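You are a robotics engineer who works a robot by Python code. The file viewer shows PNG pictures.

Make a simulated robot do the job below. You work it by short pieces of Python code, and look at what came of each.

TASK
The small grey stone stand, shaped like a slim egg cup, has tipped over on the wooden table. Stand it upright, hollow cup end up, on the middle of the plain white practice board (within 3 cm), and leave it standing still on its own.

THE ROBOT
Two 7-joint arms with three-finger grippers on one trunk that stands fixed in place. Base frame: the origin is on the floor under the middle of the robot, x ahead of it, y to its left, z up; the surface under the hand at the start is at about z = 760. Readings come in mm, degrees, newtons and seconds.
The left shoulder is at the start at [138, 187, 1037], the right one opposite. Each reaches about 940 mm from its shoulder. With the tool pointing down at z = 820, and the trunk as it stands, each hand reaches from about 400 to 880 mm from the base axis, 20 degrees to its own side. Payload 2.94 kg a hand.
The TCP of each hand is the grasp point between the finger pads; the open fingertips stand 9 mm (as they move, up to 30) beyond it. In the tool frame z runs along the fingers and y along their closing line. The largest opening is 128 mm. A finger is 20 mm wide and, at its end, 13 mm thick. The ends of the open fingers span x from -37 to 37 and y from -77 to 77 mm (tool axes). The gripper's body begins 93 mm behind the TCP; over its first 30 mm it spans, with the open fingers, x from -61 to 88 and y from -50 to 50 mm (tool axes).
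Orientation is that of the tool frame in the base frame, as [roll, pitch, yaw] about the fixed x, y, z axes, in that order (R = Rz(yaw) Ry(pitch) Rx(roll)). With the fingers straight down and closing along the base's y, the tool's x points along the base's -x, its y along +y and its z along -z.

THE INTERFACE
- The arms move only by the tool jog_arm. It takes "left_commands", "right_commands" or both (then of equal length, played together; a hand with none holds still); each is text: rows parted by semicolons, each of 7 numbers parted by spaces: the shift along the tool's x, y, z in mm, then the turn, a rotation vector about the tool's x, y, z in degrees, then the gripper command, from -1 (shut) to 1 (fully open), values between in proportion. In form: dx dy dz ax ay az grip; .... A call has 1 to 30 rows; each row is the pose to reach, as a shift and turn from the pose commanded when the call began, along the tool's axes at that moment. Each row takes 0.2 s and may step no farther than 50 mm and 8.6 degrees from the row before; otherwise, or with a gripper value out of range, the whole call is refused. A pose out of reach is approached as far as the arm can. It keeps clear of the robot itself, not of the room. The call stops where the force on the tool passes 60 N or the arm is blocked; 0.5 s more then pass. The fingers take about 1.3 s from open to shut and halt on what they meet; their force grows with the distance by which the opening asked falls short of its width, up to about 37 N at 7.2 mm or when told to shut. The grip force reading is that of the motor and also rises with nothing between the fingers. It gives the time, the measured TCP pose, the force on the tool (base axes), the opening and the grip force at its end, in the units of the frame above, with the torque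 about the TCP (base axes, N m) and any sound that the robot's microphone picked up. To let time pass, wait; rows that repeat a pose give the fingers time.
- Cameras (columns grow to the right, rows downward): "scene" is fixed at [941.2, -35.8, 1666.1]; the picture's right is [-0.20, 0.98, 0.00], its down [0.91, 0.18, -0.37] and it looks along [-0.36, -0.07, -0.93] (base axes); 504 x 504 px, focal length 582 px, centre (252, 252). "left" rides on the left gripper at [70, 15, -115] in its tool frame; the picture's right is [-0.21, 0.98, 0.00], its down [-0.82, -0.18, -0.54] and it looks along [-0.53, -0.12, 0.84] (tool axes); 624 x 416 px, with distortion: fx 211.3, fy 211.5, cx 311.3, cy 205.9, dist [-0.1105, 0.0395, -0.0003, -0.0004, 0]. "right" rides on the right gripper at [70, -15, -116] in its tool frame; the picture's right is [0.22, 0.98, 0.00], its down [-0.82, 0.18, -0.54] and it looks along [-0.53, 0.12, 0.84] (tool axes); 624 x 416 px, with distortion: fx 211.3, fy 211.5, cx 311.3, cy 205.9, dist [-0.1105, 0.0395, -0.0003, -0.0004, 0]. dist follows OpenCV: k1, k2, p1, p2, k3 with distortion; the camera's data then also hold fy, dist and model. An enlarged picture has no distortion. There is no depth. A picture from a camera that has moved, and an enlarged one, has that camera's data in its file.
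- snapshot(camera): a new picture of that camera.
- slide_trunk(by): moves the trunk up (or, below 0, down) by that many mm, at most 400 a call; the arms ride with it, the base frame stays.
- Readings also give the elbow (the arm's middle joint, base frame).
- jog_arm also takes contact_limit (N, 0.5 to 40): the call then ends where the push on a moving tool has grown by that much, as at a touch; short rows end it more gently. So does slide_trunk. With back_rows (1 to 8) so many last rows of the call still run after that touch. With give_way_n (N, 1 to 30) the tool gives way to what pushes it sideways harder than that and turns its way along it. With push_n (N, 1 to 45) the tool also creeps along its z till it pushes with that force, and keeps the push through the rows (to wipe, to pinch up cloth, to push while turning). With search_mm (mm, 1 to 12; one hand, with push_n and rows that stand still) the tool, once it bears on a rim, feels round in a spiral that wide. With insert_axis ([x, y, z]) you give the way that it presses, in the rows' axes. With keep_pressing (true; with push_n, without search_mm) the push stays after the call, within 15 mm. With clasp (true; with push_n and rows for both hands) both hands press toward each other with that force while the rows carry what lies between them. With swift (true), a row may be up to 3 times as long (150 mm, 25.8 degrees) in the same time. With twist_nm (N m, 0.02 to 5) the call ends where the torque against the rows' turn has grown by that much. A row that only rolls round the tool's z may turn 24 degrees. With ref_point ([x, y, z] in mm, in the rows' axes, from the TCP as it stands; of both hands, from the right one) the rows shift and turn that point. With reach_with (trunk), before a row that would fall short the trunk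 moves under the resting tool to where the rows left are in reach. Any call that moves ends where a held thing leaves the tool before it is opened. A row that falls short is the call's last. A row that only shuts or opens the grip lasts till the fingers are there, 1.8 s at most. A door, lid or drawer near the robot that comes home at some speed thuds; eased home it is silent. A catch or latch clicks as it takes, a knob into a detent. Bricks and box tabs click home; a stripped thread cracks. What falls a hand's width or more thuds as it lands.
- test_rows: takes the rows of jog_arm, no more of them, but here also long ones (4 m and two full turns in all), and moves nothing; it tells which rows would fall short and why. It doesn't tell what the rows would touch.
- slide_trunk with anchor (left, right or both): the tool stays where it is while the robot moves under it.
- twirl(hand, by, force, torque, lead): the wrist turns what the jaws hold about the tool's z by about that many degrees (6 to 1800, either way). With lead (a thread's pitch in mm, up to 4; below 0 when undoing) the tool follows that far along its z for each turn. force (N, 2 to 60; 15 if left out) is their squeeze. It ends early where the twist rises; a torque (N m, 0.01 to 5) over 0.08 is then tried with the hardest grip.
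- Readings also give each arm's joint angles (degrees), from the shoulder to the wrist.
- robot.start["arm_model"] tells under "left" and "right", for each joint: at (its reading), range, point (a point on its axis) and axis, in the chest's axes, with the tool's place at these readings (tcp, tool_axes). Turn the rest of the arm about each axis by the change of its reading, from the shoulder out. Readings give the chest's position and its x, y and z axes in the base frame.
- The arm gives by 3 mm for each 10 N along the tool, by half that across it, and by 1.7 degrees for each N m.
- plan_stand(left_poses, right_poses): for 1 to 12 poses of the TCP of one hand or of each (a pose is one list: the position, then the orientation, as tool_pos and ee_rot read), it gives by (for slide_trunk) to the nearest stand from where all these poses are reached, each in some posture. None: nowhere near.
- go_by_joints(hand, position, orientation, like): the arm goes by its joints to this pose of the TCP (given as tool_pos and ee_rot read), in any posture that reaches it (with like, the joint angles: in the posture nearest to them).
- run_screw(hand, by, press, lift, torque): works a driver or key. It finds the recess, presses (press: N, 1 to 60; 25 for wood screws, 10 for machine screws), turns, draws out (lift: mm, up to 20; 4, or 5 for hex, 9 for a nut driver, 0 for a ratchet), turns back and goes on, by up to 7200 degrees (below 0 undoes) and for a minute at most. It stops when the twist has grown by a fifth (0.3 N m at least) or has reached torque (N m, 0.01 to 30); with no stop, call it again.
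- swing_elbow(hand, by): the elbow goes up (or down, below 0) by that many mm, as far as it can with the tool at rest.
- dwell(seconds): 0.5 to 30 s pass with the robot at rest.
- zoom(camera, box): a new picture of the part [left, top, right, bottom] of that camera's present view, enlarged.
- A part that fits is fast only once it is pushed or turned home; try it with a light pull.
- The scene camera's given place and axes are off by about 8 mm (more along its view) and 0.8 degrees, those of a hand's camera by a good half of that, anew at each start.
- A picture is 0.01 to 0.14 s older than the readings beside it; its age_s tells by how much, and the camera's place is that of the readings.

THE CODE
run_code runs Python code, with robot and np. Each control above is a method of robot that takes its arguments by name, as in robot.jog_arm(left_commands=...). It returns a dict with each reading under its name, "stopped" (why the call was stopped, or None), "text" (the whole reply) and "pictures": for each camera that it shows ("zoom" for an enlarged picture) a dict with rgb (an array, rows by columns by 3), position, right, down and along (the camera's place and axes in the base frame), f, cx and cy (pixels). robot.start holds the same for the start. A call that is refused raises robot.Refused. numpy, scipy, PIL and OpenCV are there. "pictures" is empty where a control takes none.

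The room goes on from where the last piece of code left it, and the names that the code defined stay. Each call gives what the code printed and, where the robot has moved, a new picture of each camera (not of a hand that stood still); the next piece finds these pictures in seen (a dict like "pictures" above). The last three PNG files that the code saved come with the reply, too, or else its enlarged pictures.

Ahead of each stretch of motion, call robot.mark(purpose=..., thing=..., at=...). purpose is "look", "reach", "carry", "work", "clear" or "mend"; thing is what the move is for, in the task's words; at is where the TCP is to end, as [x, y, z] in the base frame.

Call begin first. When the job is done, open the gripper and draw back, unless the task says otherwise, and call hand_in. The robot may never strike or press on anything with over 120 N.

Request:
begin()

```text
The code runs in /workdir/runs/start0.
clock: 0.0
left_tool_pos: [614.5, 135.1, 1067.7]
left_ee_rot: [-180.0, 0.0, -179.9]
left_wrist_force: [-1.3, -1.2, -0.3]
left_moment: [0.03, 0.01, 0.01]
left_opening: 128.0
left_grasp_force: 0.1
left_joint angles: [139.4, 66.5, -63.1, 87.3, 107.2, -115.2, 57.9]
left_elbow: [429.6, 371.2, 1155.6]
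right_tool_pos: [500.8, -370.9, 1033.1]
right_ee_rot: [-179.9, 0.1, -180.0]
right_wrist_force: [0.1, -0.1, 0.5]
right_moment: [0.01, 0.01, 0.01]
right_opening: 128.1
right_grasp_force: 0.0
right_joint angles: [103.6, 104.5, -33.0, 105.3, 111.8, -115.2, 36.8]
right_elbow: [243.9, -525.0, 1116.2]
trunk travel left (down, up): [-230.0, 317.0]
chest position: [88.2, 0.8, 1030.1]
chest axes: [[0.7873, 0.0, -0.6166], [0.0, 1.0, 0.0], [0.6166, 0.0, 0.7873]]
at 0 s; pictures: scene, right, left
```

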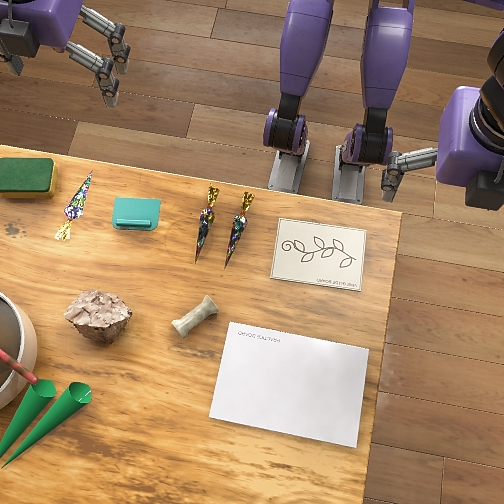

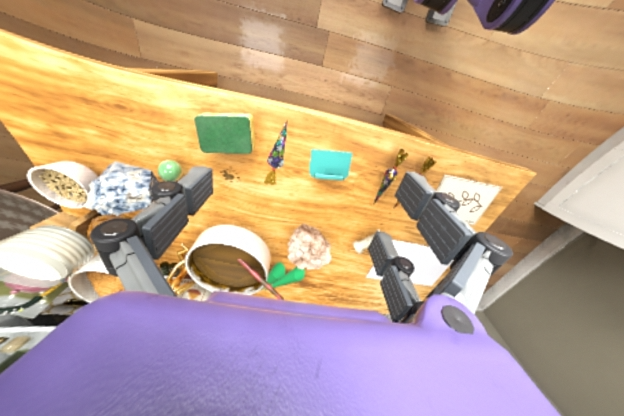

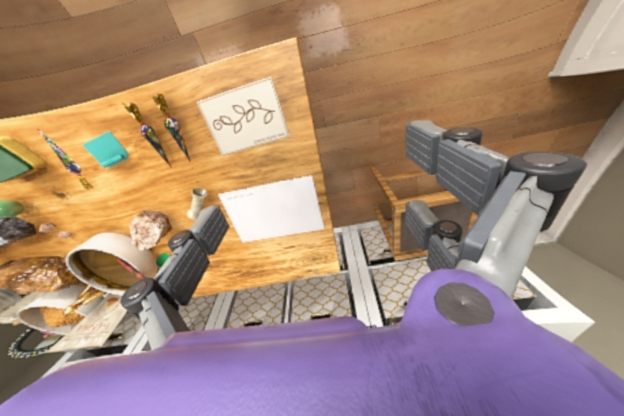

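```python
from PIL import Image
import json
print(robot.start.keys())
for k,p in robot.start['pictures'].items():
    print(k,{a:b for a,b in p.items() if a!='rgb'})
print(robot.start['arm_model'])
zs=robot.zoom(camera='scene',box=[155,275,235,355])
zl=robot.zoom(camera='left',box=[165,170,235,240])
zr=robot.zoom(camera='right',box=[335,210,405,280])
for n,z in (('zs',zs),('zl',zl),('zr',zr)):
    p=z['pictures']['zoom']; print(p['rgb'].shape,{a:b for a,b in p.items() if a!='rgb'})
    Image.fromarray(p['rgb']).save(n+'.png')
```

```text
dict_keys(['stopped', 'text', 'clock', 'left_tool_pos', 'left_ee_rot', 'left_wrist_force', 'left_moment', 'left_opening', 'left_grasp_force', 'left_joint angles', 'left_elbow', 'right_tool_pos', 'right_ee_rot', 'right_wrist_force', 'right_moment', 'right_opening', 'right_grasp_force', 'right_joint angles', 'right_elbow', 'trunk travel left (down, up)', 'chest position', 'chest axes', 'pictures', 'arm_model'])
scene {'position': array([ 941.2,  -35.8, 1666.1]), 'right': array([-0.1979,  0.9802,  0.    ]), 'down': array([ 0.9113,  0.1839, -0.3682]), 'along': array([-0.361 , -0.0729, -0.9297]), 'f': 582.2, 'cx': 252.0, 'cy': 252.0, 'age_s': 0.074}
right {'position': array([ 429.6, -386.7, 1149.9]), 'right': array([-2.152e-01,  9.766e-01, -2.000e-04]), 'down': array([0.8205, 0.1809, 0.5422]), 'along': array([ 0.5296,  0.1166, -0.8402]), 'f': 211.3, 'cx': 311.3, 'cy': 205.9, 'fy': 211.5, 'dist': array([-0.1105,  0.0395, -0.0003, -0.0004,  0.    ]), 'model': 'radial', 'age_s': 0.036}
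left {'position': array([ 543.4,  149.5, 1184. ]), 'right': array([2.125e-01, 9.772e-01, 7.000e-04]), 'down': array([ 0.8219, -0.1792,  0.5406]), 'along': array([ 0.5284, -0.1144, -0.8412]), 'f': 211.3, 'cx': 311.3, 'cy': 205.9, 'fy': 211.5, 'dist': array([-0.1105,  0.0395, -0.0003, -0.0004,  0.    ]), 'model': 'radial', 'age_s': 0.027}
{'left': {'at': [139.38, 66.52, -63.09, 87.34, 107.18, -115.17, 57.91], 'range': [[-66.0, 170.0], [-23.0, 147.0], [-147.0, 147.0], [2.0, 144.0], [-164.0, 164.0], [-115.0, 115.0], [-172.0, 172.0]], 'point': [[20.0, 125.6, 0.0], [34.0, 187.4, 36.2], [80.4, 250.5, 112.3], [191.5, 373.1, 308.6], [217.1, 309.9, 397.5], [243.7, 134.8, 541.8], [277.7, 134.8, 498.5]], 'axis': [[0.0, -0.9553, -0.2955], [-0.7591, -0.1924, 0.6219], [-0.4243, -0.5784, -0.6968], [0.9003, -0.1872, -0.3929], [-0.1164, 0.7663, -0.6319], [-0.6666, -0.5319, -0.5222], [-0.6169, 0.0003, 0.7871]], 'slides': [False, False, False, False, False, False, False], 'tcp': [390.5, 134.8, 354.5], 'tool_axes': [[-0.7871, -0.0008, -0.6169], [-0.0004, 1.0, -0.0007], [0.6169, -0.0003, -0.7871]]}, 'right': {'at': [103.61, 104.52, -32.98, 105.28, 111.77, -115.16, 36.81], 'range': [[-66.0, 170.0], [-23.0, 147.0], [-147.0, 147.0], [2.0, 144.0], [-164.0, 164.0], [-115.0, 115.0], [-172.0, 172.0]], 'point': [[20.0, -125.6, 0.0], [41.0, -190.7, 25.4], [45.9, -294.6, 58.8], [67.8, -527.4, 164.7], [104.9, -495.2, 265.3], [175.2, -371.2, 443.8], [209.1, -371.2, 400.6]], 'axis': [[0.0, -0.9553, 0.2955], [0.2354, -0.2872, -0.9285], [0.0453, -0.9511, 0.3057], [-0.9426, 0.0607, 0.3285], [0.3073, 0.543, 0.7815], [0.4711, -0.8003, 0.3708], [0.6176, -0.0008, -0.7865]], 'slides': [False, False, False, False, False, False, False], 'tcp': [322.2, -371.4, 256.6], 'tool_axes': [[-0.7865, -0.0006, -0.6176], [0.0001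, 1.0, -0.001], [0.6176, -0.0008, -0.7865]]}}
(504, 504, 3) {'position': array([ 941.2,  -35.8, 1666.1]), 'right': array([-0.1979,  0.9802,  0.    ]), 'down': array([ 0.9113,  0.1839, -0.3682]), 'along': array([-0.361 , -0.0729, -0.9297]), 'f': 3668.0, 'cx': 611.1, 'cy': -144.9, 'age_s': 0.074}
(414, 624, 3) {'position': array([ 543.4,  149.5, 1184. ]), 'right': array([2.125e-01, 9.772e-01, 7.000e-04]), 'down': array([ 0.8219, -0.1792,  0.5406]), 'along': array([ 0.5284, -0.1144, -0.8412]), 'f': 1187.4, 'cx': 961.7, 'cy': 211.9, 'age_s': 0.027}
(414, 624, 3) {'position': array([ 429.6, -386.7, 1149.9]), 'right': array([-2.152e-01,  9.766e-01, -2.000e-04]), 'down': array([0.8205, 0.1809, 0.5422]), 'along': array([ 0.5296,  0.1166, -0.8402]), 'f': 1203.3, 'cx': -32.2, 'cy': -23.1, 'age_s': 0.036}
at 0 s; pictures: zs.png, zl.png, zr.png
```

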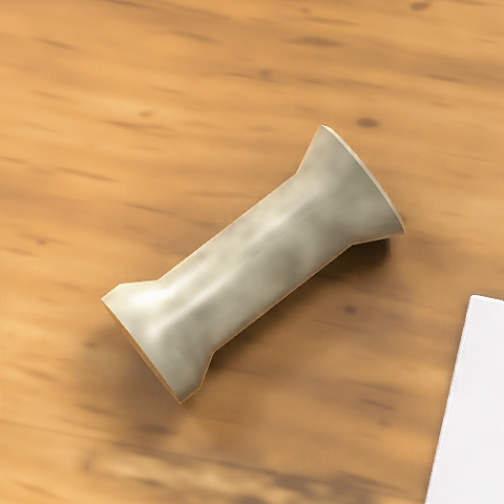

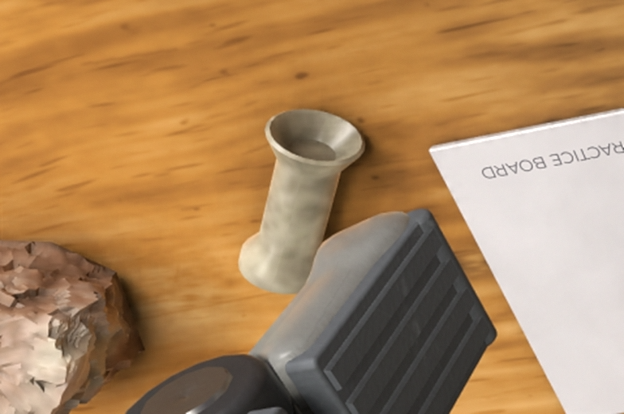

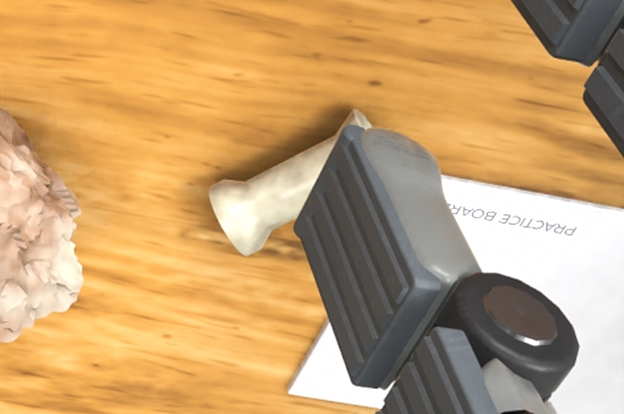

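```python
import cv2
from scipy.spatial.transform import Rotation as Rot
np.set_printoptions(precision=2,suppress=True)
def ray(p,u,v):
    if 'dist' in p and p.get('dist') is not None:
        K=np.array([[p['f'],0,p['cx']],[0,p.get('fy',p['f']),p['cy']],[0,0,1]])
        x,y=cv2.undistortPoints(np.array([[[u,v]]],float),K,np.array(p['dist'])).ravel()
    else:
        x=(u-p['cx'])/p['f'];y=(v-p['cy'])/p['f']
    d=np.array(p['along'])+x*np.array(p['right'])+y*np.array(p['down'])
    return np.array(p['position']),d/np.linalg.norm(d)
def onz(p,u,v,z):
    o,d=ray(p,u,v);return o+d*(z-o[2])/d[2]
def tri(rs):
    A=np.zeros((3,3));b=np.zeros(3)
    for o,d in rs:
        M=np.eye(3)-np.outer(d,d);A+=M;b+=M@o
    X=np.linalg.solve(A,b)
    return X,[float(np.linalg.norm(np.cross(X-o,d))) for o,d in rs]
def proj(p,X):
    v=np.atleast_2d(X)-p['position']
    z=v@p['along'];return np.c_[p['cx']+p['f']*(v@p['right'])/z,p['cy']+p['f']*(v@p['down'])/z]
ps,pl,pr=[z['pictures']['zoom'] for z in (zs,zl,zr)]
for z in (778,):
    for n,uv in dict(cupA=(323,125),cupB=(405,232),footA=(101,299),footB=(181,404),n1=(297,174),n2=(353,245),n3=(160,280),n4=(213,353)).items():
        print(n,onz(ps,*uv,z))
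print('cup tri',tri([ray(ps,364,178.5),ray(pl,314.5,137)]))
print('foot tri',tri([ray(ps,141,351.5),ray(pr,229,220)]))
zb=robot.zoom(camera='scene',box=[195,295,385,460])['pictures']['zoom']
zbl=robot.zoom(camera='left',box=[200,160,340,255])['pictures']['zoom']
zf=robot.zoom(camera='scene',box=[165,312,197,344])['pictures']['zoom']
for n,p in (('zb',zb),('zbl',zbl),('zf',zf)):
    Image.fromarray(p['rgb']).save(n+'.png')
```

```text
cupA [ 682.79 -162.37  778.  ]
cupB [ 706.   -135.92  778.  ]
footA [ 737.74 -206.22  778.  ]
footB [ 759.56 -180.37  778.  ]
n1 [ 696.65 -165.87  778.  ]
n2 [ 711.85 -147.93  778.  ]
n3 [ 730.13 -193.03  778.  ]
n4 [ 745.55 -175.7   778.  ]
cup tri (array([ 702.36, -142.6 ,  789.91]), [6.502954212717615, 6.502954212717879])
foot tri (array([ 752.74, -197.78,  782.05]), [6.129837448523208, 6.129837448523158])
at 0 s; pictures: zb.png, zbl.png, zf.png
```

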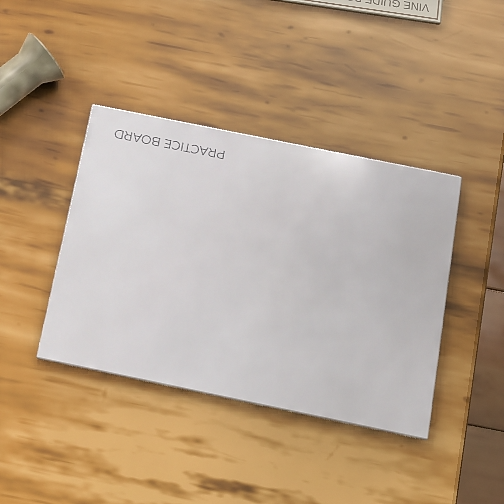

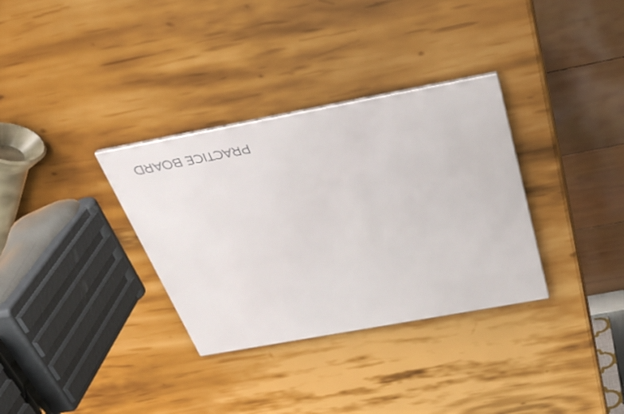

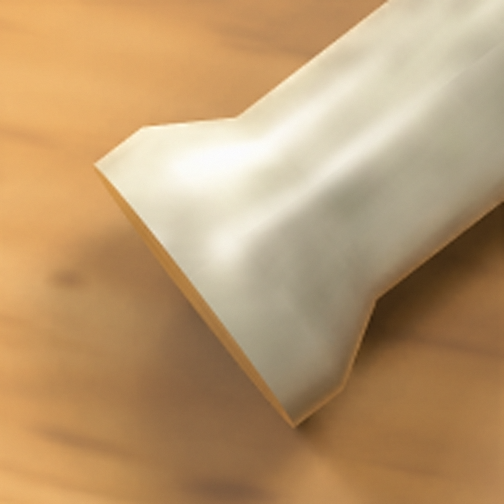

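```python
cs=[(92.5,104.5),(461,177),(427.5,437),(37,356)]
cl=[(95,153),(497,73),(548,298),(200,355)]
for a,b in zip(cs,cl):
    print(tri([ray(zb,*a),ray(zbl,*b)]),onz(zb,*a,763),onz(zbl,*b,763))
print(onz(pr,288,393,763))
a=robot.zoom(camera='scene',box=[100,170,410,480])['pictures']['zoom']
b=robot.zoom(camera='left',box=[70,30,350,250])['pictures']['zoom']
c=robot.zoom(camera='right',box=[300,120,545,300])['pictures']['zoom']
A_,B_,C_=a,b,c
for n,p in (('a',a),('b',b),('c',c)):
    im=Image.fromarray(p['rgb']);im.resize((im.width*2,im.height*2),Image.LANCZOS).save(n+'.png')
```

```text
(array([ 722.69, -110.81,  776.57]), [6.835645114086995, 6.8356451140869146]) [ 714.86 -117.48  763.  ] [ 732.15 -113.04  763.  ]
(array([721.49, 107.16, 782.71]), [5.598466025126139, 5.598466025126124]) [714.77 104.91 763.  ] [732.36 110.57 763.  ]
(array([866.29, 106.71, 782.57]), [4.944782799204186, 4.944782799204183]) [863.33 104.94 763.  ] [883.94 109.52 763.  ]
(array([ 868.27, -110.77,  777.44]), [6.124768237529832, 6.124768237529753]) [ 863.84 -117.35  763.  ] [ 882.44 -114.14  763.  ]
[ 877.73 -126.48  763.  ]
at 0 s; pictures: a.png, b.png, c.png
```

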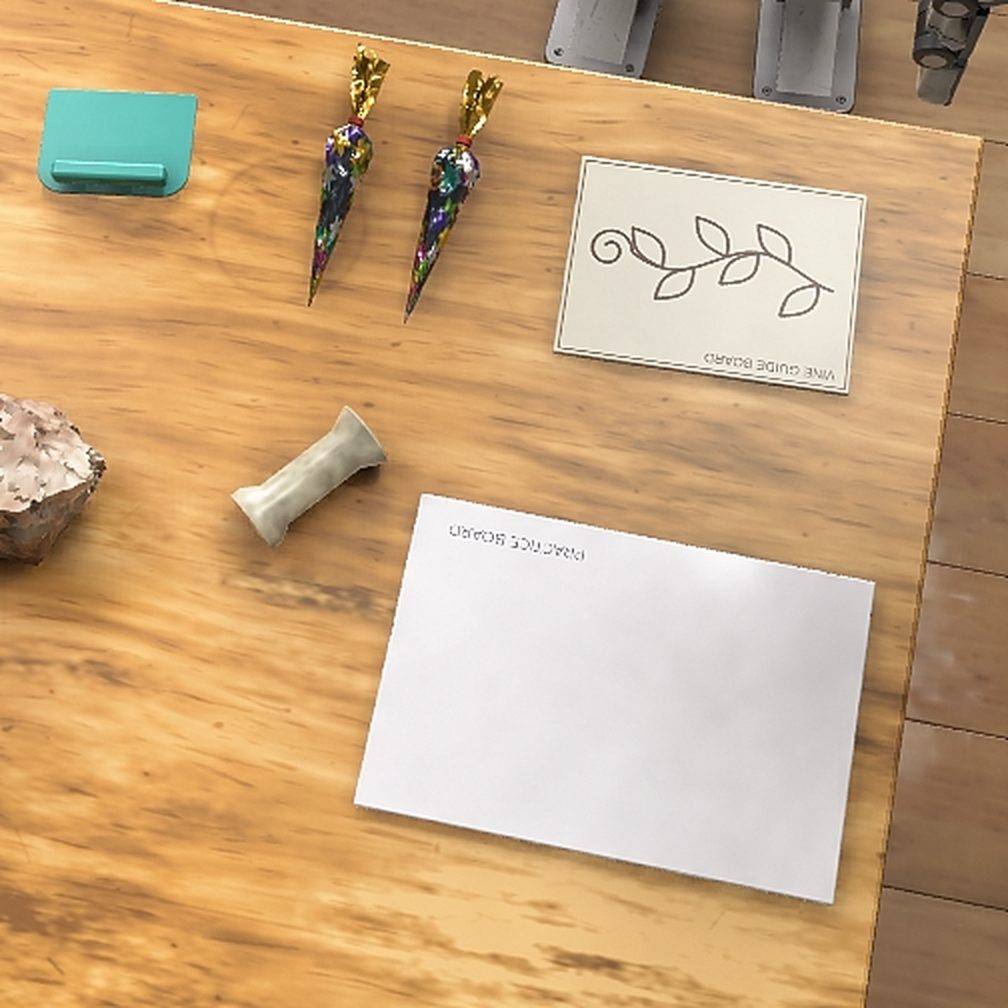

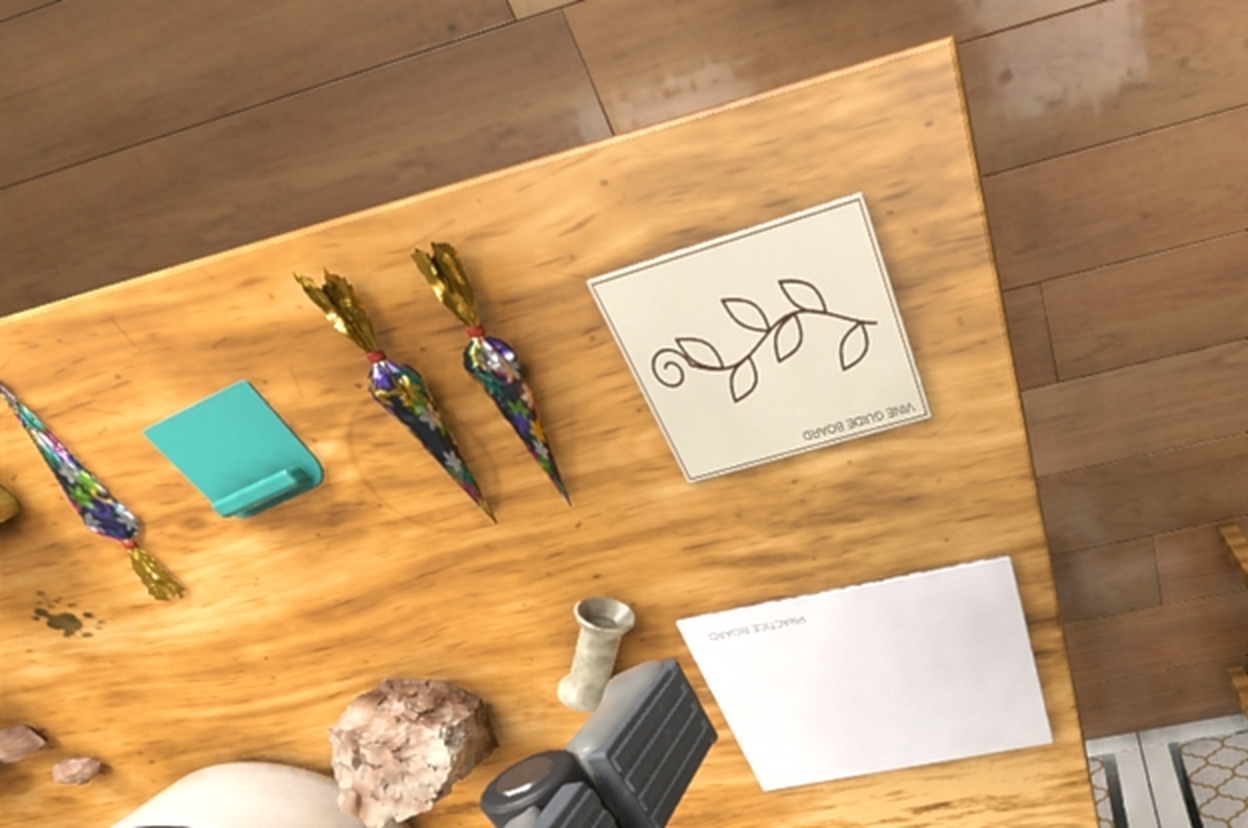

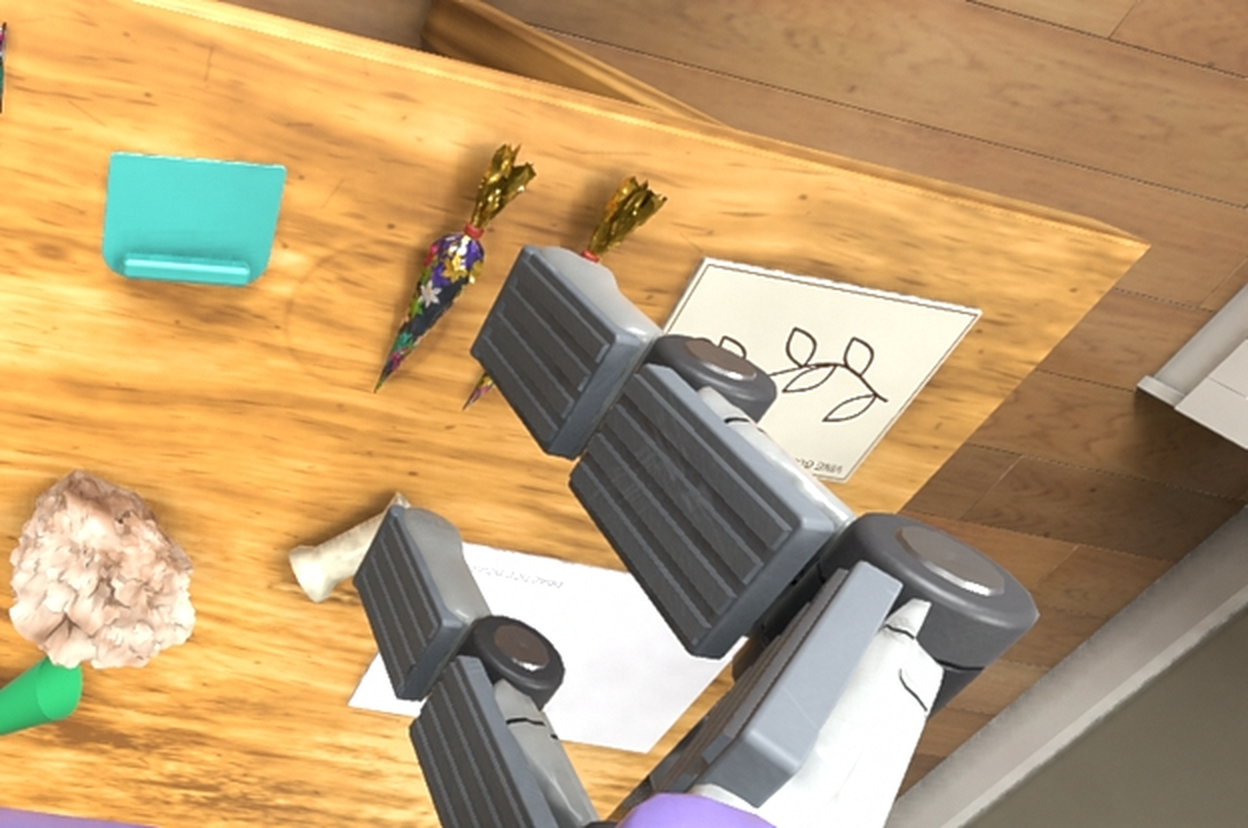

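```python
from scipy.optimize import least_squares
def h(u,v): return ((u+.5)/2-.5,(v+.5)/2-.5)
obs=[] # (cam, picture, name, uv)
for i,(a,b) in enumerate(zip(cs,cl)):
    obs+= [('s',zb,f'b{i}',a),('l',zbl,f'b{i}',b)]
obs+=[('r',C_,'b3',h(348,706)),('r',C_,'b2',h(647,752))]
for n,a,b,c in [('v0',(582,156),(586,282),(704,258)),('v1',(867,194),(862,193),(982,310)),('v2',(848,393),(931,417),(846,482)),('v3',(554,351),(690,483),None),
                ('t0',(309,305),(496,523),(375,392)),('t1',(405,323),(571,505),(463,409)),('sc0',(49,89),(144,432),(111,154)),('sc1',(198,94),(246,380),(286,166)),
                ('tc',(982,137),(953,37),(1150,245)),('r0',(357,121),(376,356),(473,232)),('r1',(464,140),(475,331),(591,257))]:
    obs+=[('s',A_,n,h(*a)),('l',B_,n,h(*b))]
    if c: obs.append(('r',C_,n,h(*c)))
def corr(p,e):
    q=dict(p);M=np.array([p['right'],p['down'],p['along']]).T
    M2=M@Rot.from_rotvec(np.radians(e[3:])).as_matrix()
    q['position']=p['position']+M@e[:3];q['right'],q['down'],q['along']=M2.T
    return q
def bundle(obs):
    names=sorted({o[2] for o in obs})
    X0=np.array([tri([ray(o[1],*o[3]) for o in obs if o[2]==n])[0] for n in names])
    def res(x):
        E=dict(s=x[:6],l=x[6:12],r=x[12:18]);X=dict(zip(names,x[18:].reshape(-1,3)))
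        r=[(proj(corr(p,E[c]),X[n])[0]-uv)/0.7 for c,p,n,uv in obs]
        r+=[E['s']/[5,5,9,.5,.5,.5],E['l']/[3,3,5,.3,.3,.3],E['r']/[3,3,5,.3,.3,.3]]
        r+=[np.array([X[f'b{i}'][2]-X['b0'][2] for i in (1,2,3)]+[X[f'v{i}'][2]-X['v0'][2] for i in (1,2,3)])/.2,[(X['tc'][2]-760)/4]]
        return np.concatenate(r)
    s=least_squares(res,np.r_[np.zeros(18),X0.ravel()]);x=s.x
    return dict(s=x[:6],l=x[6:12],r=x[12:18]),dict(zip(names,x[18:].reshape(-1,3))),s
E,X,s=bundle(obs)
print(E,s.cost);[print(k,v) for k,v in X.items()]
cup=tri([ray(corr(ps,E['s']),364,178.5),ray(corr(pl,E['l']),314.5,137)]);foot=tri([ray(corr(ps,E['s']),141,351.5),ray(corr(pr,E['r']),229,220)])
print(cup,foot)
a=robot.zoom(camera='scene',box=[0,0,140,140])['pictures']['zoom']
b=robot.zoom(camera='scene',box=[364,80,504,220])['pictures']['zoom']
c=robot.zoom(camera='right',box=[70,90,550,410])['pictures']['zoom'];F0=c
print({k:v for k,v in c.items() if k!='rgb'})
for n,p in (('a',a),('b',b),('c',c)):
    im=Image.fromarray(p['rgb']);im.resize((im.width*2,im.height*2),Image.LANCZOS).save(n+'.png')
```

```text
{'s': array([-2.45,  3.02, -3.29, -0.62,  0.18,  0.44]), 'l': array([-1.18, -0.82,  2.5 ,  0.28, -0.34,  0.08]), 'r': array([ 1.89,  0.65, -5.14,  0.14,  0.47, -0.34])} 11.167523166854554
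b0 [ 728.15 -115.23  762.07]
b1 [729.4  107.37 762.01]
b2 [878.57 106.08 762.12]
b3 [ 877.11 -116.49  762.08]
r0 [ 542.75 -188.71  774.41]
r1 [ 542.63 -131.05  774.57]
sc0 [ 549.19 -355.32  760.93]
sc1 [ 537.22 -277.3   760.62]
t0 [ 641.52 -192.52  759.77]
t1 [ 641.43 -142.59  758.97]
tc [481.95 135.69 758.85]
v0 [534.59 -70.3  762.83]
v1 [528.54  78.79 762.83]
v2 [637.1   82.94 762.86]
v3 [643.28 -65.21 762.83]
(array([ 707.01, -147.03,  777.01]), [0.3673826396698506, 0.36738263966980916]) (array([ 760.58, -191.69,  775.  ]), [0.13435140964098238, 0.13435140964112077])
{'position': array([ 429.6, -386.7, 1149.9]), 'right': array([-0.22,  0.98, -0.  ]), 'down': array([0.82, 0.18, 0.54]), 'along': array([ 0.53,  0.12, -0.84]), 'f': 253.6, 'cx': 313.0, 'cy': 149.3, 'age_s': 0.036}
at 0 s; pictures: a.png, b.png, c.png
```

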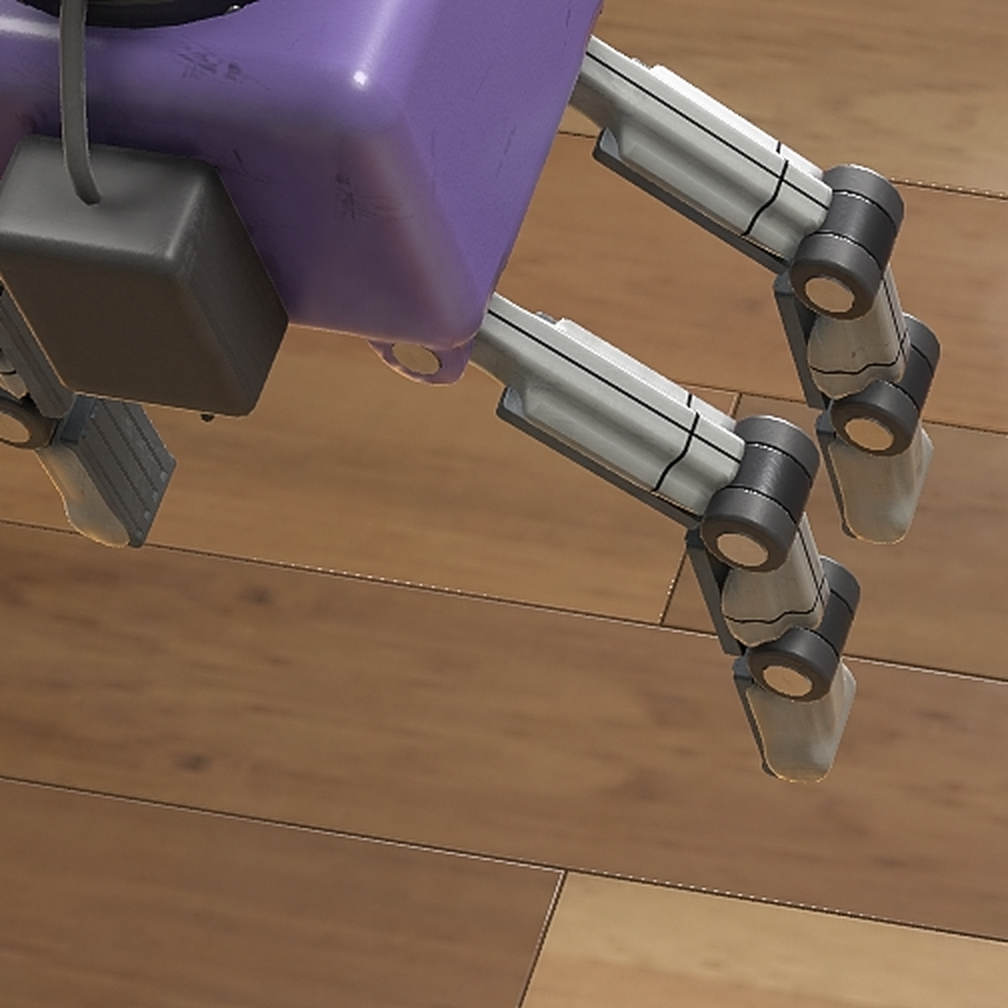

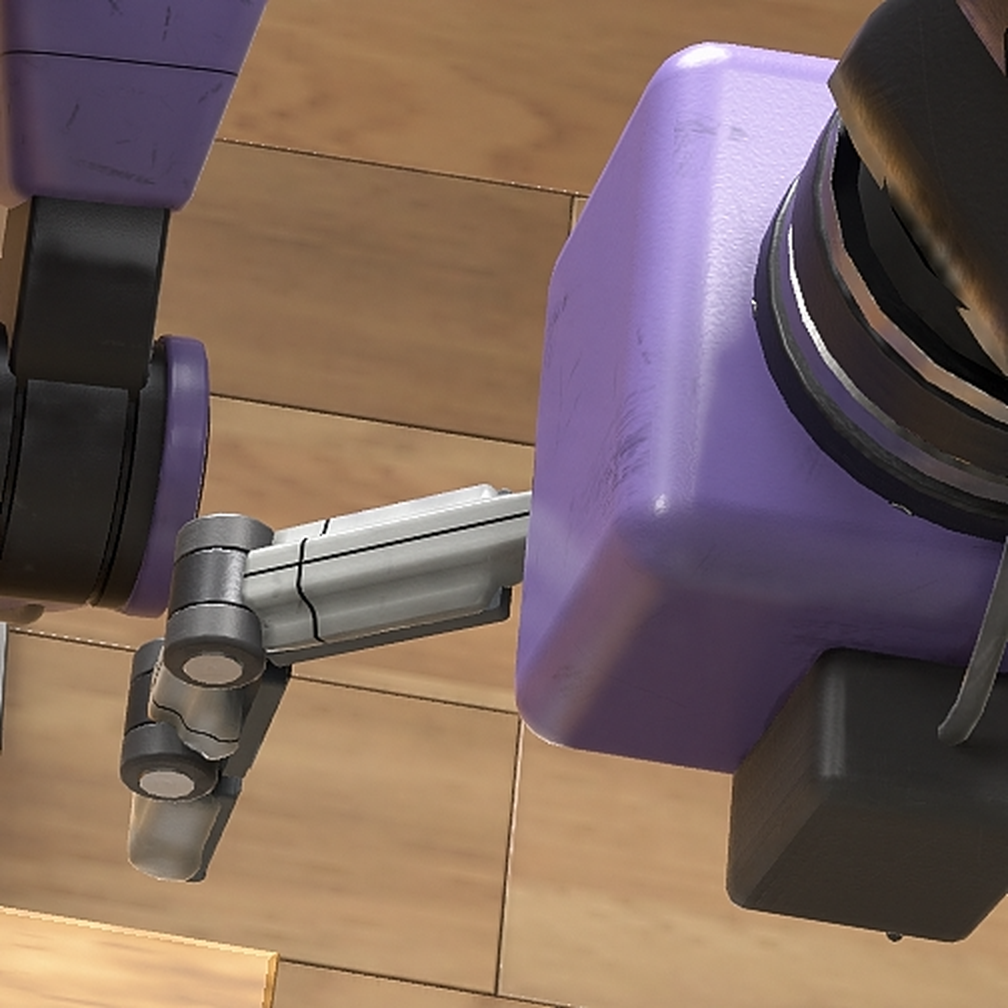

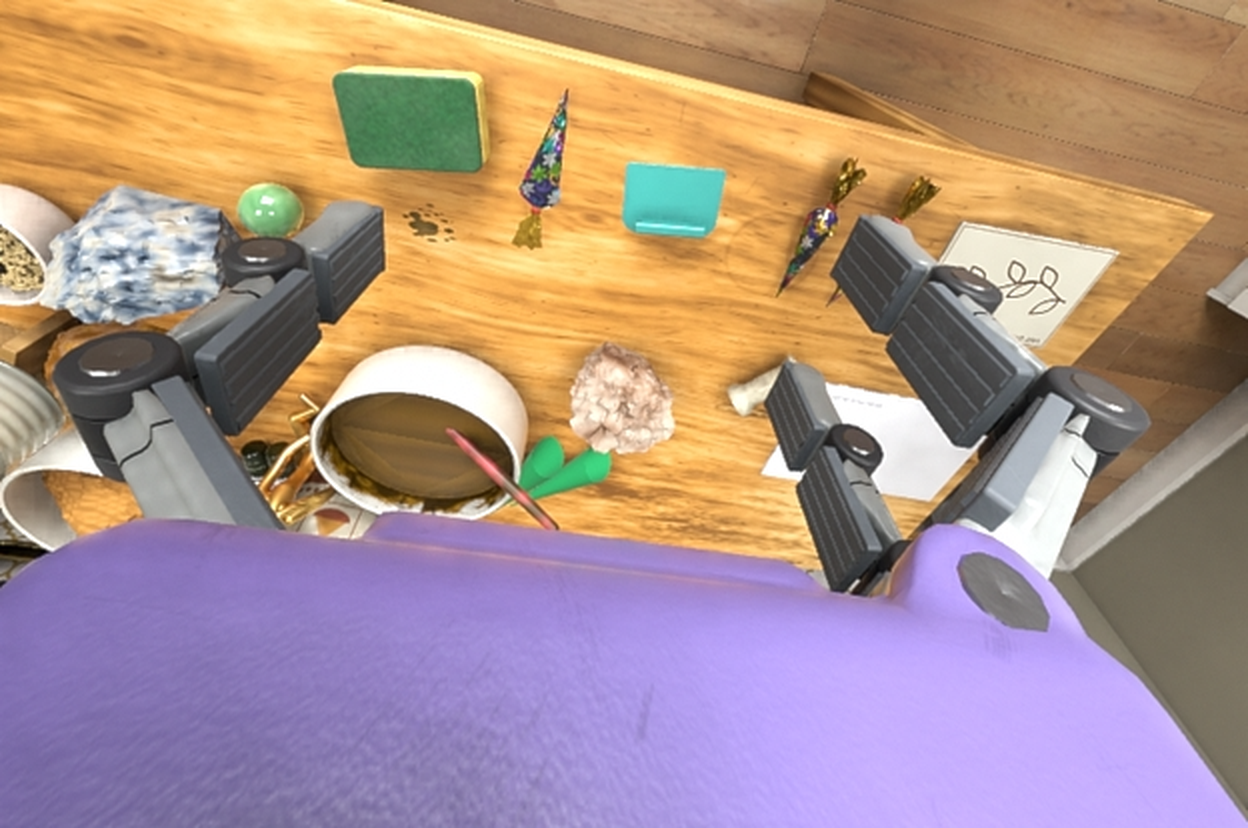

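```python
def RR(e): return Rot.from_euler('xyz',e,degrees=True).as_matrix()
def EE(R): return Rot.from_matrix(R).as_euler('xyz',degrees=True)
st=robot.start
def intool(p,uv,P,R,axis,val):
    o,d=ray(p,*uv);o=R.T@(o-P);d=R.T@d;return o+d*(val-o[axis])/d[axis]
Pr,Rr=np.array(st['right_tool_pos']),RR(st['right_ee_rot'])
Pl,Rl=np.array(st['left_tool_pos']),RR(st['left_ee_rot'])
for pp in (F0,corr(F0,E['r'])):
  for n,y,uvs in [('thumb',-64,[(382,208),(385,267),(333,322),(328,262)]),('f+',64,[(859,220),(831,272),(875,331),(908,272)]),('f-',64,[(785,365),(765,405),(791,469),(812,437)]),('f+mid',64,[(922,285),(885,345),(955,443),(1005,385)])]:
    print(n,[intool(pp,h(*uv),Pr,Rr,1,y) for uv in uvs])
# FK
def fk(hand,q,chestP,chestA):
    m=st['arm_model'][hand];T=np.eye(4);pts=[]
    for i in range(7):
        a=np.array(m['axis'][i]);p=np.array(m['point'][i]);pts.append((T@np.r_[p,1])[:3])
        R=Rot.from_rotvec(a/np.linalg.norm(a)*np.radians(q[i]-m['at'][i])).as_matrix()
        S=np.eye(4);S[:3,:3]=R;S[:3,3]=p-R@p;T=T@S
    C=np.array(chestA).T
    return chestP+C@(T@np.r_[m['tcp'],1])[:3],C@T[:3,:3]@np.array(m['tool_axes']).T,np.array([chestP+C@p for p in pts])
cP,cA=np.array(st['chest position']),st['chest axes']
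for hd in ('left','right'): print(fk(hd,st[hd+'_joint angles'],cP,cA))
def pose_pick(head,th,flip=False):
    a=np.array([np.cos(np.radians(head)),np.sin(np.radians(head)),0]);Z=np.array([0,0,1.]);t=np.radians(th)
    z=np.sin(t)*a-np.cos(t)*Z;x=-np.cos(t)*a-np.sin(t)*Z
    if flip:x=-x
    return np.c_[x,np.cross(z,x),z]
for hd in ('left','right'):
  for flip in (False,True):
    for th in (0,35):
        print(hd,flip,'pick',th,robot.plan_stand(**{hd+'_poses':[[734,-169,790,*EE(pose_pick(-39.7,th,flip))]]})['text'][:150])
        for head in (-90,-45,0,45,90,135):
            print('   place',head,robot.plan_stand(**{hd+'_poses':[[803,-5,800,*EE(pose_pick(head,90-th,not flip))]]}).get('by'))
```

```text
thumb [array([ 10.62, -64.  ,   0.16]), array([ -6.51, -64.  ,   0.45]), array([ -4.43, -64.  , -27.5 ]), array([ 10.25, -64.  , -26.84])]
f+ [array([26.15, 64.  , 20.66]), array([ 7.68, 64.  , 21.55]), array([  8.56,  64.  , -10.82]), array([ 26.13,  64.  , -10.04])]
f- [array([-30.68,  64.  ,  21.04]), array([-50.41,  64.  ,  20.91]), array([-47.53,  64.  , -10.4 ]), array([-31.69,  64.  , -11.11])]
f+mid [array([ 26.43,  64.  , -16.62]), array([  8.62,  64.  , -16.78]), array([  8.94,  64.  , -48.41]), array([ 24.79,  64.  , -48.7 ])]
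thumb [array([ 10.19, -64.  ,   1.52]), array([ -8.06, -64.  ,   2.32]), array([ -5.78, -64.  , -27.3 ]), array([  9.81, -64.  , -26.94])]
f+ [array([31.12, 64.  , 12.14]), array([13.28, 64.  , 12.77]), array([ 13.96,  64.  , -18.52]), array([ 30.95,  64.  , -17.6 ])]
f- [array([-23.52,  64.  ,  11.79]), array([-42.32,  64.  ,  11.42]), array([-39.81,  64.  , -18.61]), array([-24.7 ,  64.  , -19.15])]
f+mid [array([ 31.21,  64.  , -23.99]), array([ 13.99,  64.  , -24.29]), array([ 14.13,  64.  , -54.96]), array([ 29.47,  64.  , -55.16])]
(array([ 614.2 ,  135.57, 1068.55]), array([[-1., -0., -0.],
       [-0.,  1., -0.],
       [ 0., -0., -1.]]), array([[ 103.95,  126.4 , 1017.77],
       [ 137.29,  188.2 , 1037.64],
       [ 220.76,  251.26, 1068.97],
       [ 429.3 ,  373.77, 1155.06],
       [ 504.28,  310.6 , 1209.28],
       [ 614.24,  135.55, 1306.53],
       [ 614.28,  135.55, 1251.47]]))
(array([ 499.88, -370.48, 1033.19]), array([[-1., -0., -0.],
       [-0.,  1., -0.],
       [ 0., -0., -1.]]), array([[ 103.95, -124.8 , 1017.77],
       [ 136.14, -189.9 , 1024.81],
       [ 160.63, -293.8 , 1048.07],
       [ 243.25, -526.58, 1117.89],
       [ 334.51, -494.33, 1174.15],
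       [ 499.92, -370.23, 1271.21],
       [ 499.89, -370.24, 1216.3 ]]))
left False pick 0 by: None
solution.py:74: UserWarning: Gimbal lock detected. Setting third angle to zero since it is not possible to uniquely determine all angles.
   place -90 -200.0
   place -45 0.0
   place 0 0.0
   place 45 -200.0
   place 90 None
   place 135 None
left False pick 35 by: 0.0
   place -90 -200.0
   place -45 0.0
   place 0 0.0
   place 45 -200.0
   place 90 None
   place 135 None
left True pick 0 by: None
   place -90 -200.0
   place -45 0.0
   place 0 0.0
   place 45 -200.0
   place 90 None
   place 135 None
left True pick 35 by: 0.0
   place -90 -200.0
   place -45 0.0
   place 0 0.0
   place 45 -200.0
   place 90 None
   place 135 None
right False pick 0 by: -100.0
   place -90 None
   place -45 -100.0
   place 0 0.0
   place 45 0.0
   place 90 -200.0
   place 135 None
right False pick 35 by: 0.0
   place -90 None
   place -45 0.0
   place 0 0.0
   place 45 0.0
   place 90 -200.0
   place 135 None
right True pick 0 by: -100.0
   place -90 None
   place -45 -100.0
   place 0 0.0
   place 45 0.0
   place 90 -200.0
   place 135 None
right True pick 35 by: 0.0
   place -90 None
   place -45 0.0
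   place 0 0.0
   place 45 0.0
   place 90 -200.0
   place 135 None
at 0 s; pictures: scene
```

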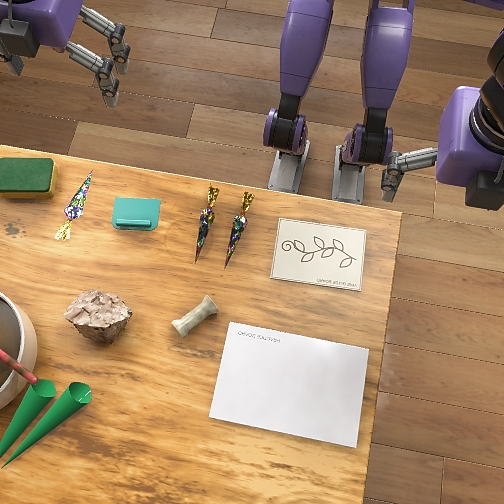

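```python
GA,GB=a,b
def tray(p,uv,P,R):
    o,d=ray(p,*uv);return R.T@(o-P),R.T@d
for n,ua,ub in [('bump',(207,418),(894,937)),('box low -y',(68,388),(735,905)),('box low +y',(250,413),(965,940)),('cable',(92,200),(950,740)),('thumb tip',(138,546),(203,880))]:
    print(n,tri([tray(corr(GA,E['s']),h(*ua),Pr,Rr),tray(corr(GB,E['s']),h(*ub),Pl,Rl)]))
print('box top',intool(corr(GA,E['s']),h(180,262),Pr,Rr,0,-61),intool(corr(GB,E['s']),h(828,770),Pl,Rl,0,-61))
for n,x,uvs in [('f-',-38,[(417,357),(743,549),(788,681),(815,780)]),('f+',16,[(829,294),(869,433),(895,541)])]:
    print(n,[intool(corr(GA,E['s']),h(*uv),Pr,Rr,0,x) for uv in uvs])
print('thumb',[intool(corr(GB,E['s']),h(*uv),Pl,Rl,0,-11) for uv in [(210,667),(166,784)]])
import warnings;warnings.simplefilter('ignore')
for hd in ('left','right'):
    for th in (5,10,15,20,25,30):
        print(hd,th,robot.plan_stand(**{hd+'_poses':[[730,-166,795,*EE(pose_pick(-39.7,th))]]}).get('by'),end=' | ')
        print([(head,robot.plan_stand(**{hd+'_poses':[[795,-5,815,*EE(pose_pick(head,90-th,True))]]}).get('by')) for head in (-90,-75,-60,-45,-20,0,20,45,60)])
a=robot.zoom(camera='left',box=[390,100,600,340])['pictures']['zoom']
b=robot.zoom(camera='right',box=[340,155,530,345])['pictures']['zoom']
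for n,p in (('a',a),('b',b)):
    im=Image.fromarray(p['rgb']);im.resize((im.width*2,im.height*2),Image.LANCZOS).save(n+'.png')
```

```text
bump (array([-59.46,   2.15, -99.58]), [1.103582409552085, 1.1035824095521491])
box low -y (array([ -60.07,  -19.44, -102.21]), [1.0397604815299906, 1.0397604815299806])
box low +y (array([ -59.59,   10.29, -102.56]), [0.9451269175647827, 0.945126917564793])
cable (array([ -50.92,   -5.12, -136.32]), [1.0586260595630026, 1.0586260595630002])
thumb tip (array([-10.25, -69.1 ,  10.95]), [1.2993313929952621, 1.299331392995383])
box top [ -61.     11.98 -136.59] [ -61.    -21.81 -143.52]
f- [array([-38.  ,  27.14, -92.74]), array([-38.  ,  72.13, -55.95]), array([-38.  ,  71.42, -19.67]), array([-38.  ,  69.48,  10.29])]
f+ [array([ 16.  ,  71.8 , -56.06]), array([ 16.  ,  71.16, -20.11]), array([16.  , 69.59, 10.49])]
thumb [array([-11.  , -83.26, -58.87]), array([-11.  , -81.75, -22.25])]
left 5 -100.0 | [(-90, -200.0), (-75, -200.0), (-60, -100.0), (-45, 0.0), (-20, 0.0), (0, 0.0), (20, 0.0), (45, -200.0), (60, -200.0)]
left 10 -100.0 | [(-90, -200.0), (-75, -200.0), (-60, -100.0), (-45, 0.0), (-20, 0.0), (0, 0.0), (20, 0.0), (45, -200.0), (60, -200.0)]
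left 15 -100.0 | [(-90, -200.0), (-75, -200.0), (-60, 0.0), (-45, 0.0), (-20, 0.0), (0, 0.0), (20, 0.0), (45, -200.0), (60, -200.0)]
left 20 -100.0 | [(-90, -200.0), (-75, -200.0), (-60, 0.0), (-45, 0.0), (-20, 0.0), (0, 0.0), (20, 0.0), (45, -200.0), (60, -200.0)]
left 25 -100.0 | [(-90, -200.0), (-75, -200.0), (-60, 0.0), (-45, 0.0), (-20, 0.0), (0, 0.0), (20, 0.0), (45, -200.0), (60, -200.0)]
left 30 -100.0 | [(-90, -200.0), (-75, -200.0), (-60, 0.0), (-45, 0.0), (-20, 0.0), (0, 0.0), (20, 0.0), (45, -200.0), (60, -200.0)]
right 5 -100.0 | [(-90, None), (-75, None), (-60, -100.0), (-45, -100.0), (-20, 0.0), (0, 0.0), (20, 0.0), (45, 0.0), (60, -100.0)]
right 10 0.0 | [(-90, None), (-75, None), (-60, None), (-45, -100.0), (-20, 0.0), (0, 0.0), (20, 0.0), (45, 0.0), (60, 0.0)]
right 15 0.0 | [(-90, None), (-75, None), (-60, None), (-45, -100.0), (-20, 0.0), (0, 0.0), (20, 0.0), (45, 0.0), (60, 0.0)]
right 20 0.0 | [(-90, None), (-75, None), (-60, None), (-45, -100.0), (-20, 0.0), (0, 0.0), (20, 0.0), (45, 0.0), (60, 0.0)]
right 25 0.0 | [(-90, None), (-75, None), (-60, None), (-45, -100.0), (-20, 0.0), (0, 0.0), (20, 0.0), (45, 0.0), (60, 0.0)]
right 30 0.0 | [(-90, None), (-75, None), (-60, None), (-45, 0.0), (-20, 0.0), (0, 0.0), (20, 0.0), (45, 0.0), (60, 0.0)]
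at 0 s; pictures: scene, a.png, b.png
```

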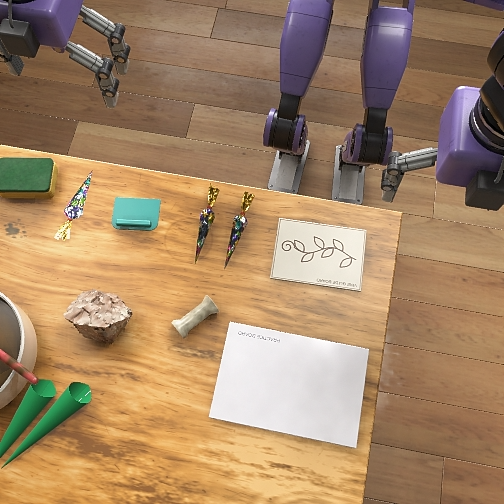

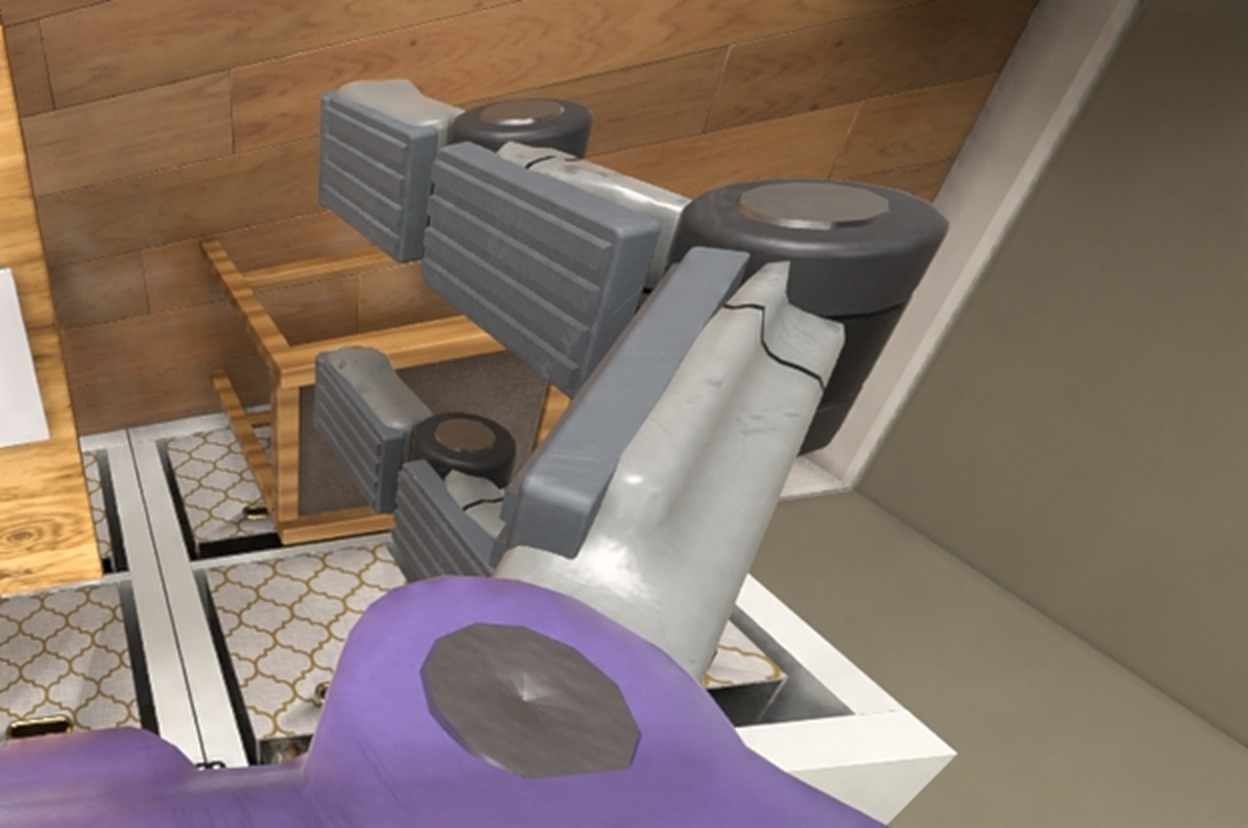

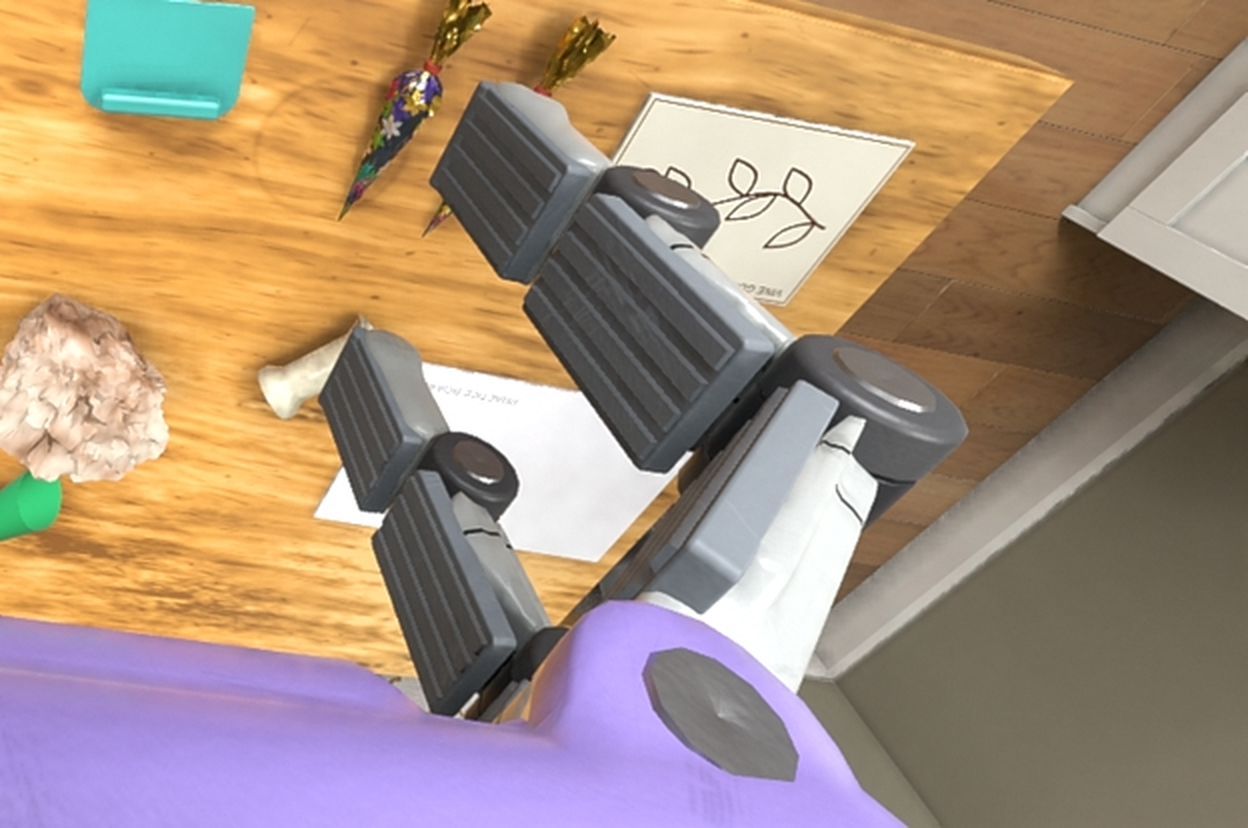

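```python
from scipy.spatial.transform import Slerp
def rows_of(poses,P0,R0):
    out=[]
    for P,R,g in poses:
        d=R0.T@(P-P0);r=np.degrees(Rot.from_matrix(R0.T@R).as_rotvec())
        out.append(' '.join(f'{v:.3f}' for v in (*d,*r,g)))
    return '; '.join(out)
def steps(poses,P0,R0):
    L=[(P0,R0,0)]+list(poses)
    return max(np.linalg.norm(b[0]-a[0]) for a,b in zip(L,L[1:])),max(np.degrees(Rot.from_matrix(a[1].T@b[1]).magnitude()) for a,b in zip(L,L[1:]))
def sm(t): t=np.clip(t,0,1);return t*t*(3-2*t)
def slerp(Ra,Rb,t): return Ra@Rot.from_rotvec(t*Rot.from_matrix(Ra.T@Rb).as_rotvec()).as_matrix()
def bez(pts,t):
    pts=[np.array(p,float) for p in pts]
    while len(pts)>1: pts=[(1-t)*a+t*b for a,b in zip(pts,pts[1:])]
    return pts[0]
def G(w): return w/64-1
Cst=(cup[0]+foot[0])/2; ax=foot[0]-cup[0]; head=np.degrees(np.arctan2(ax[1],ax[0]));print(Cst,head,np.linalg.norm(ax))
def grasp_pose(C,head,th,ztab,gap,xoff):
    R=pose_pick(head,th);t=np.radians(th)
    zt=ztab+gap+37*np.sin(t)+30*np.cos(t)
    zc=(zt-C[2]-xoff*np.sin(t))/np.cos(t)
    return C-R@np.array([xoff,-2.75,zc]),R,zc
for th in (6,7,8,9,10):
    Pg,Rg,zc=grasp_pose(Cst,head,th,759,1.5,-1)
    print(th,Pg,zc,robot.test_rows(right_commands=rows_of([(Pg+[0,0,55],Rg,0),(Pg,Rg,0)],Pr,Rr))['text'])
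Pg,Rg,zc=grasp_pose(Cst,head,8,759,1.5,-1)
for hd in (0,15,25,35,45,55):
    Rp=pose_pick(hd,77,True);Pp=np.array([803,-5,762+35])-Rp@[-1,-2.75,zc]
    print(hd,Pp,robot.test_rows(right_commands=rows_of([(Pg+[0,0,55],Rg,0),(Pg,Rg,0),(Pg+[0,0,50],Rg,0),((Pg+Pp)/2+[0,0,90],slerp(Rg,Rp,.5),0),(Pp+[0,0,50],Rp,0),(Pp,Rp,0)],Pr,Rr))['text'])
```

```text
[ 733.8  -169.36  776.01] -39.81614465286138 69.7696761150191
6 [ 733.32 -165.38  794.2 ] 18.40335794204314 every row is in reach
7 [ 733.01 -165.13  794.79] 19.04417595476052 every row is in reach
8 [ 732.69 -164.86  795.36] 19.682977236600042 every row is in reach
9 [ 732.36 -164.58  795.92] 20.320138469724352 every row is in reach
10 [ 732.01 -164.29  796.47] 20.95603658178786 every row is in reach
0 [784.05  -7.75 802.4 ] right hand would fall short: row 5, 6 (row 5: the arm would meet the robot's body; short by 60.0 mm and 191.0 degrees; another posture of the arm reaches the last pose; with reach_with the robot looks for a place from which the rows are in reach)
15 [785.4  -12.56 802.4 ] every row is in reach
25 [786.98 -15.5  802.4 ] every row is in reach
35 [789.05 -18.12 802.4 ] every row is in reach
45 [791.54 -20.35 802.4 ] every row is in reach
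55 [794.38 -22.1  802.4 ] every row is in reach
at 0 s; pictures: scene
```

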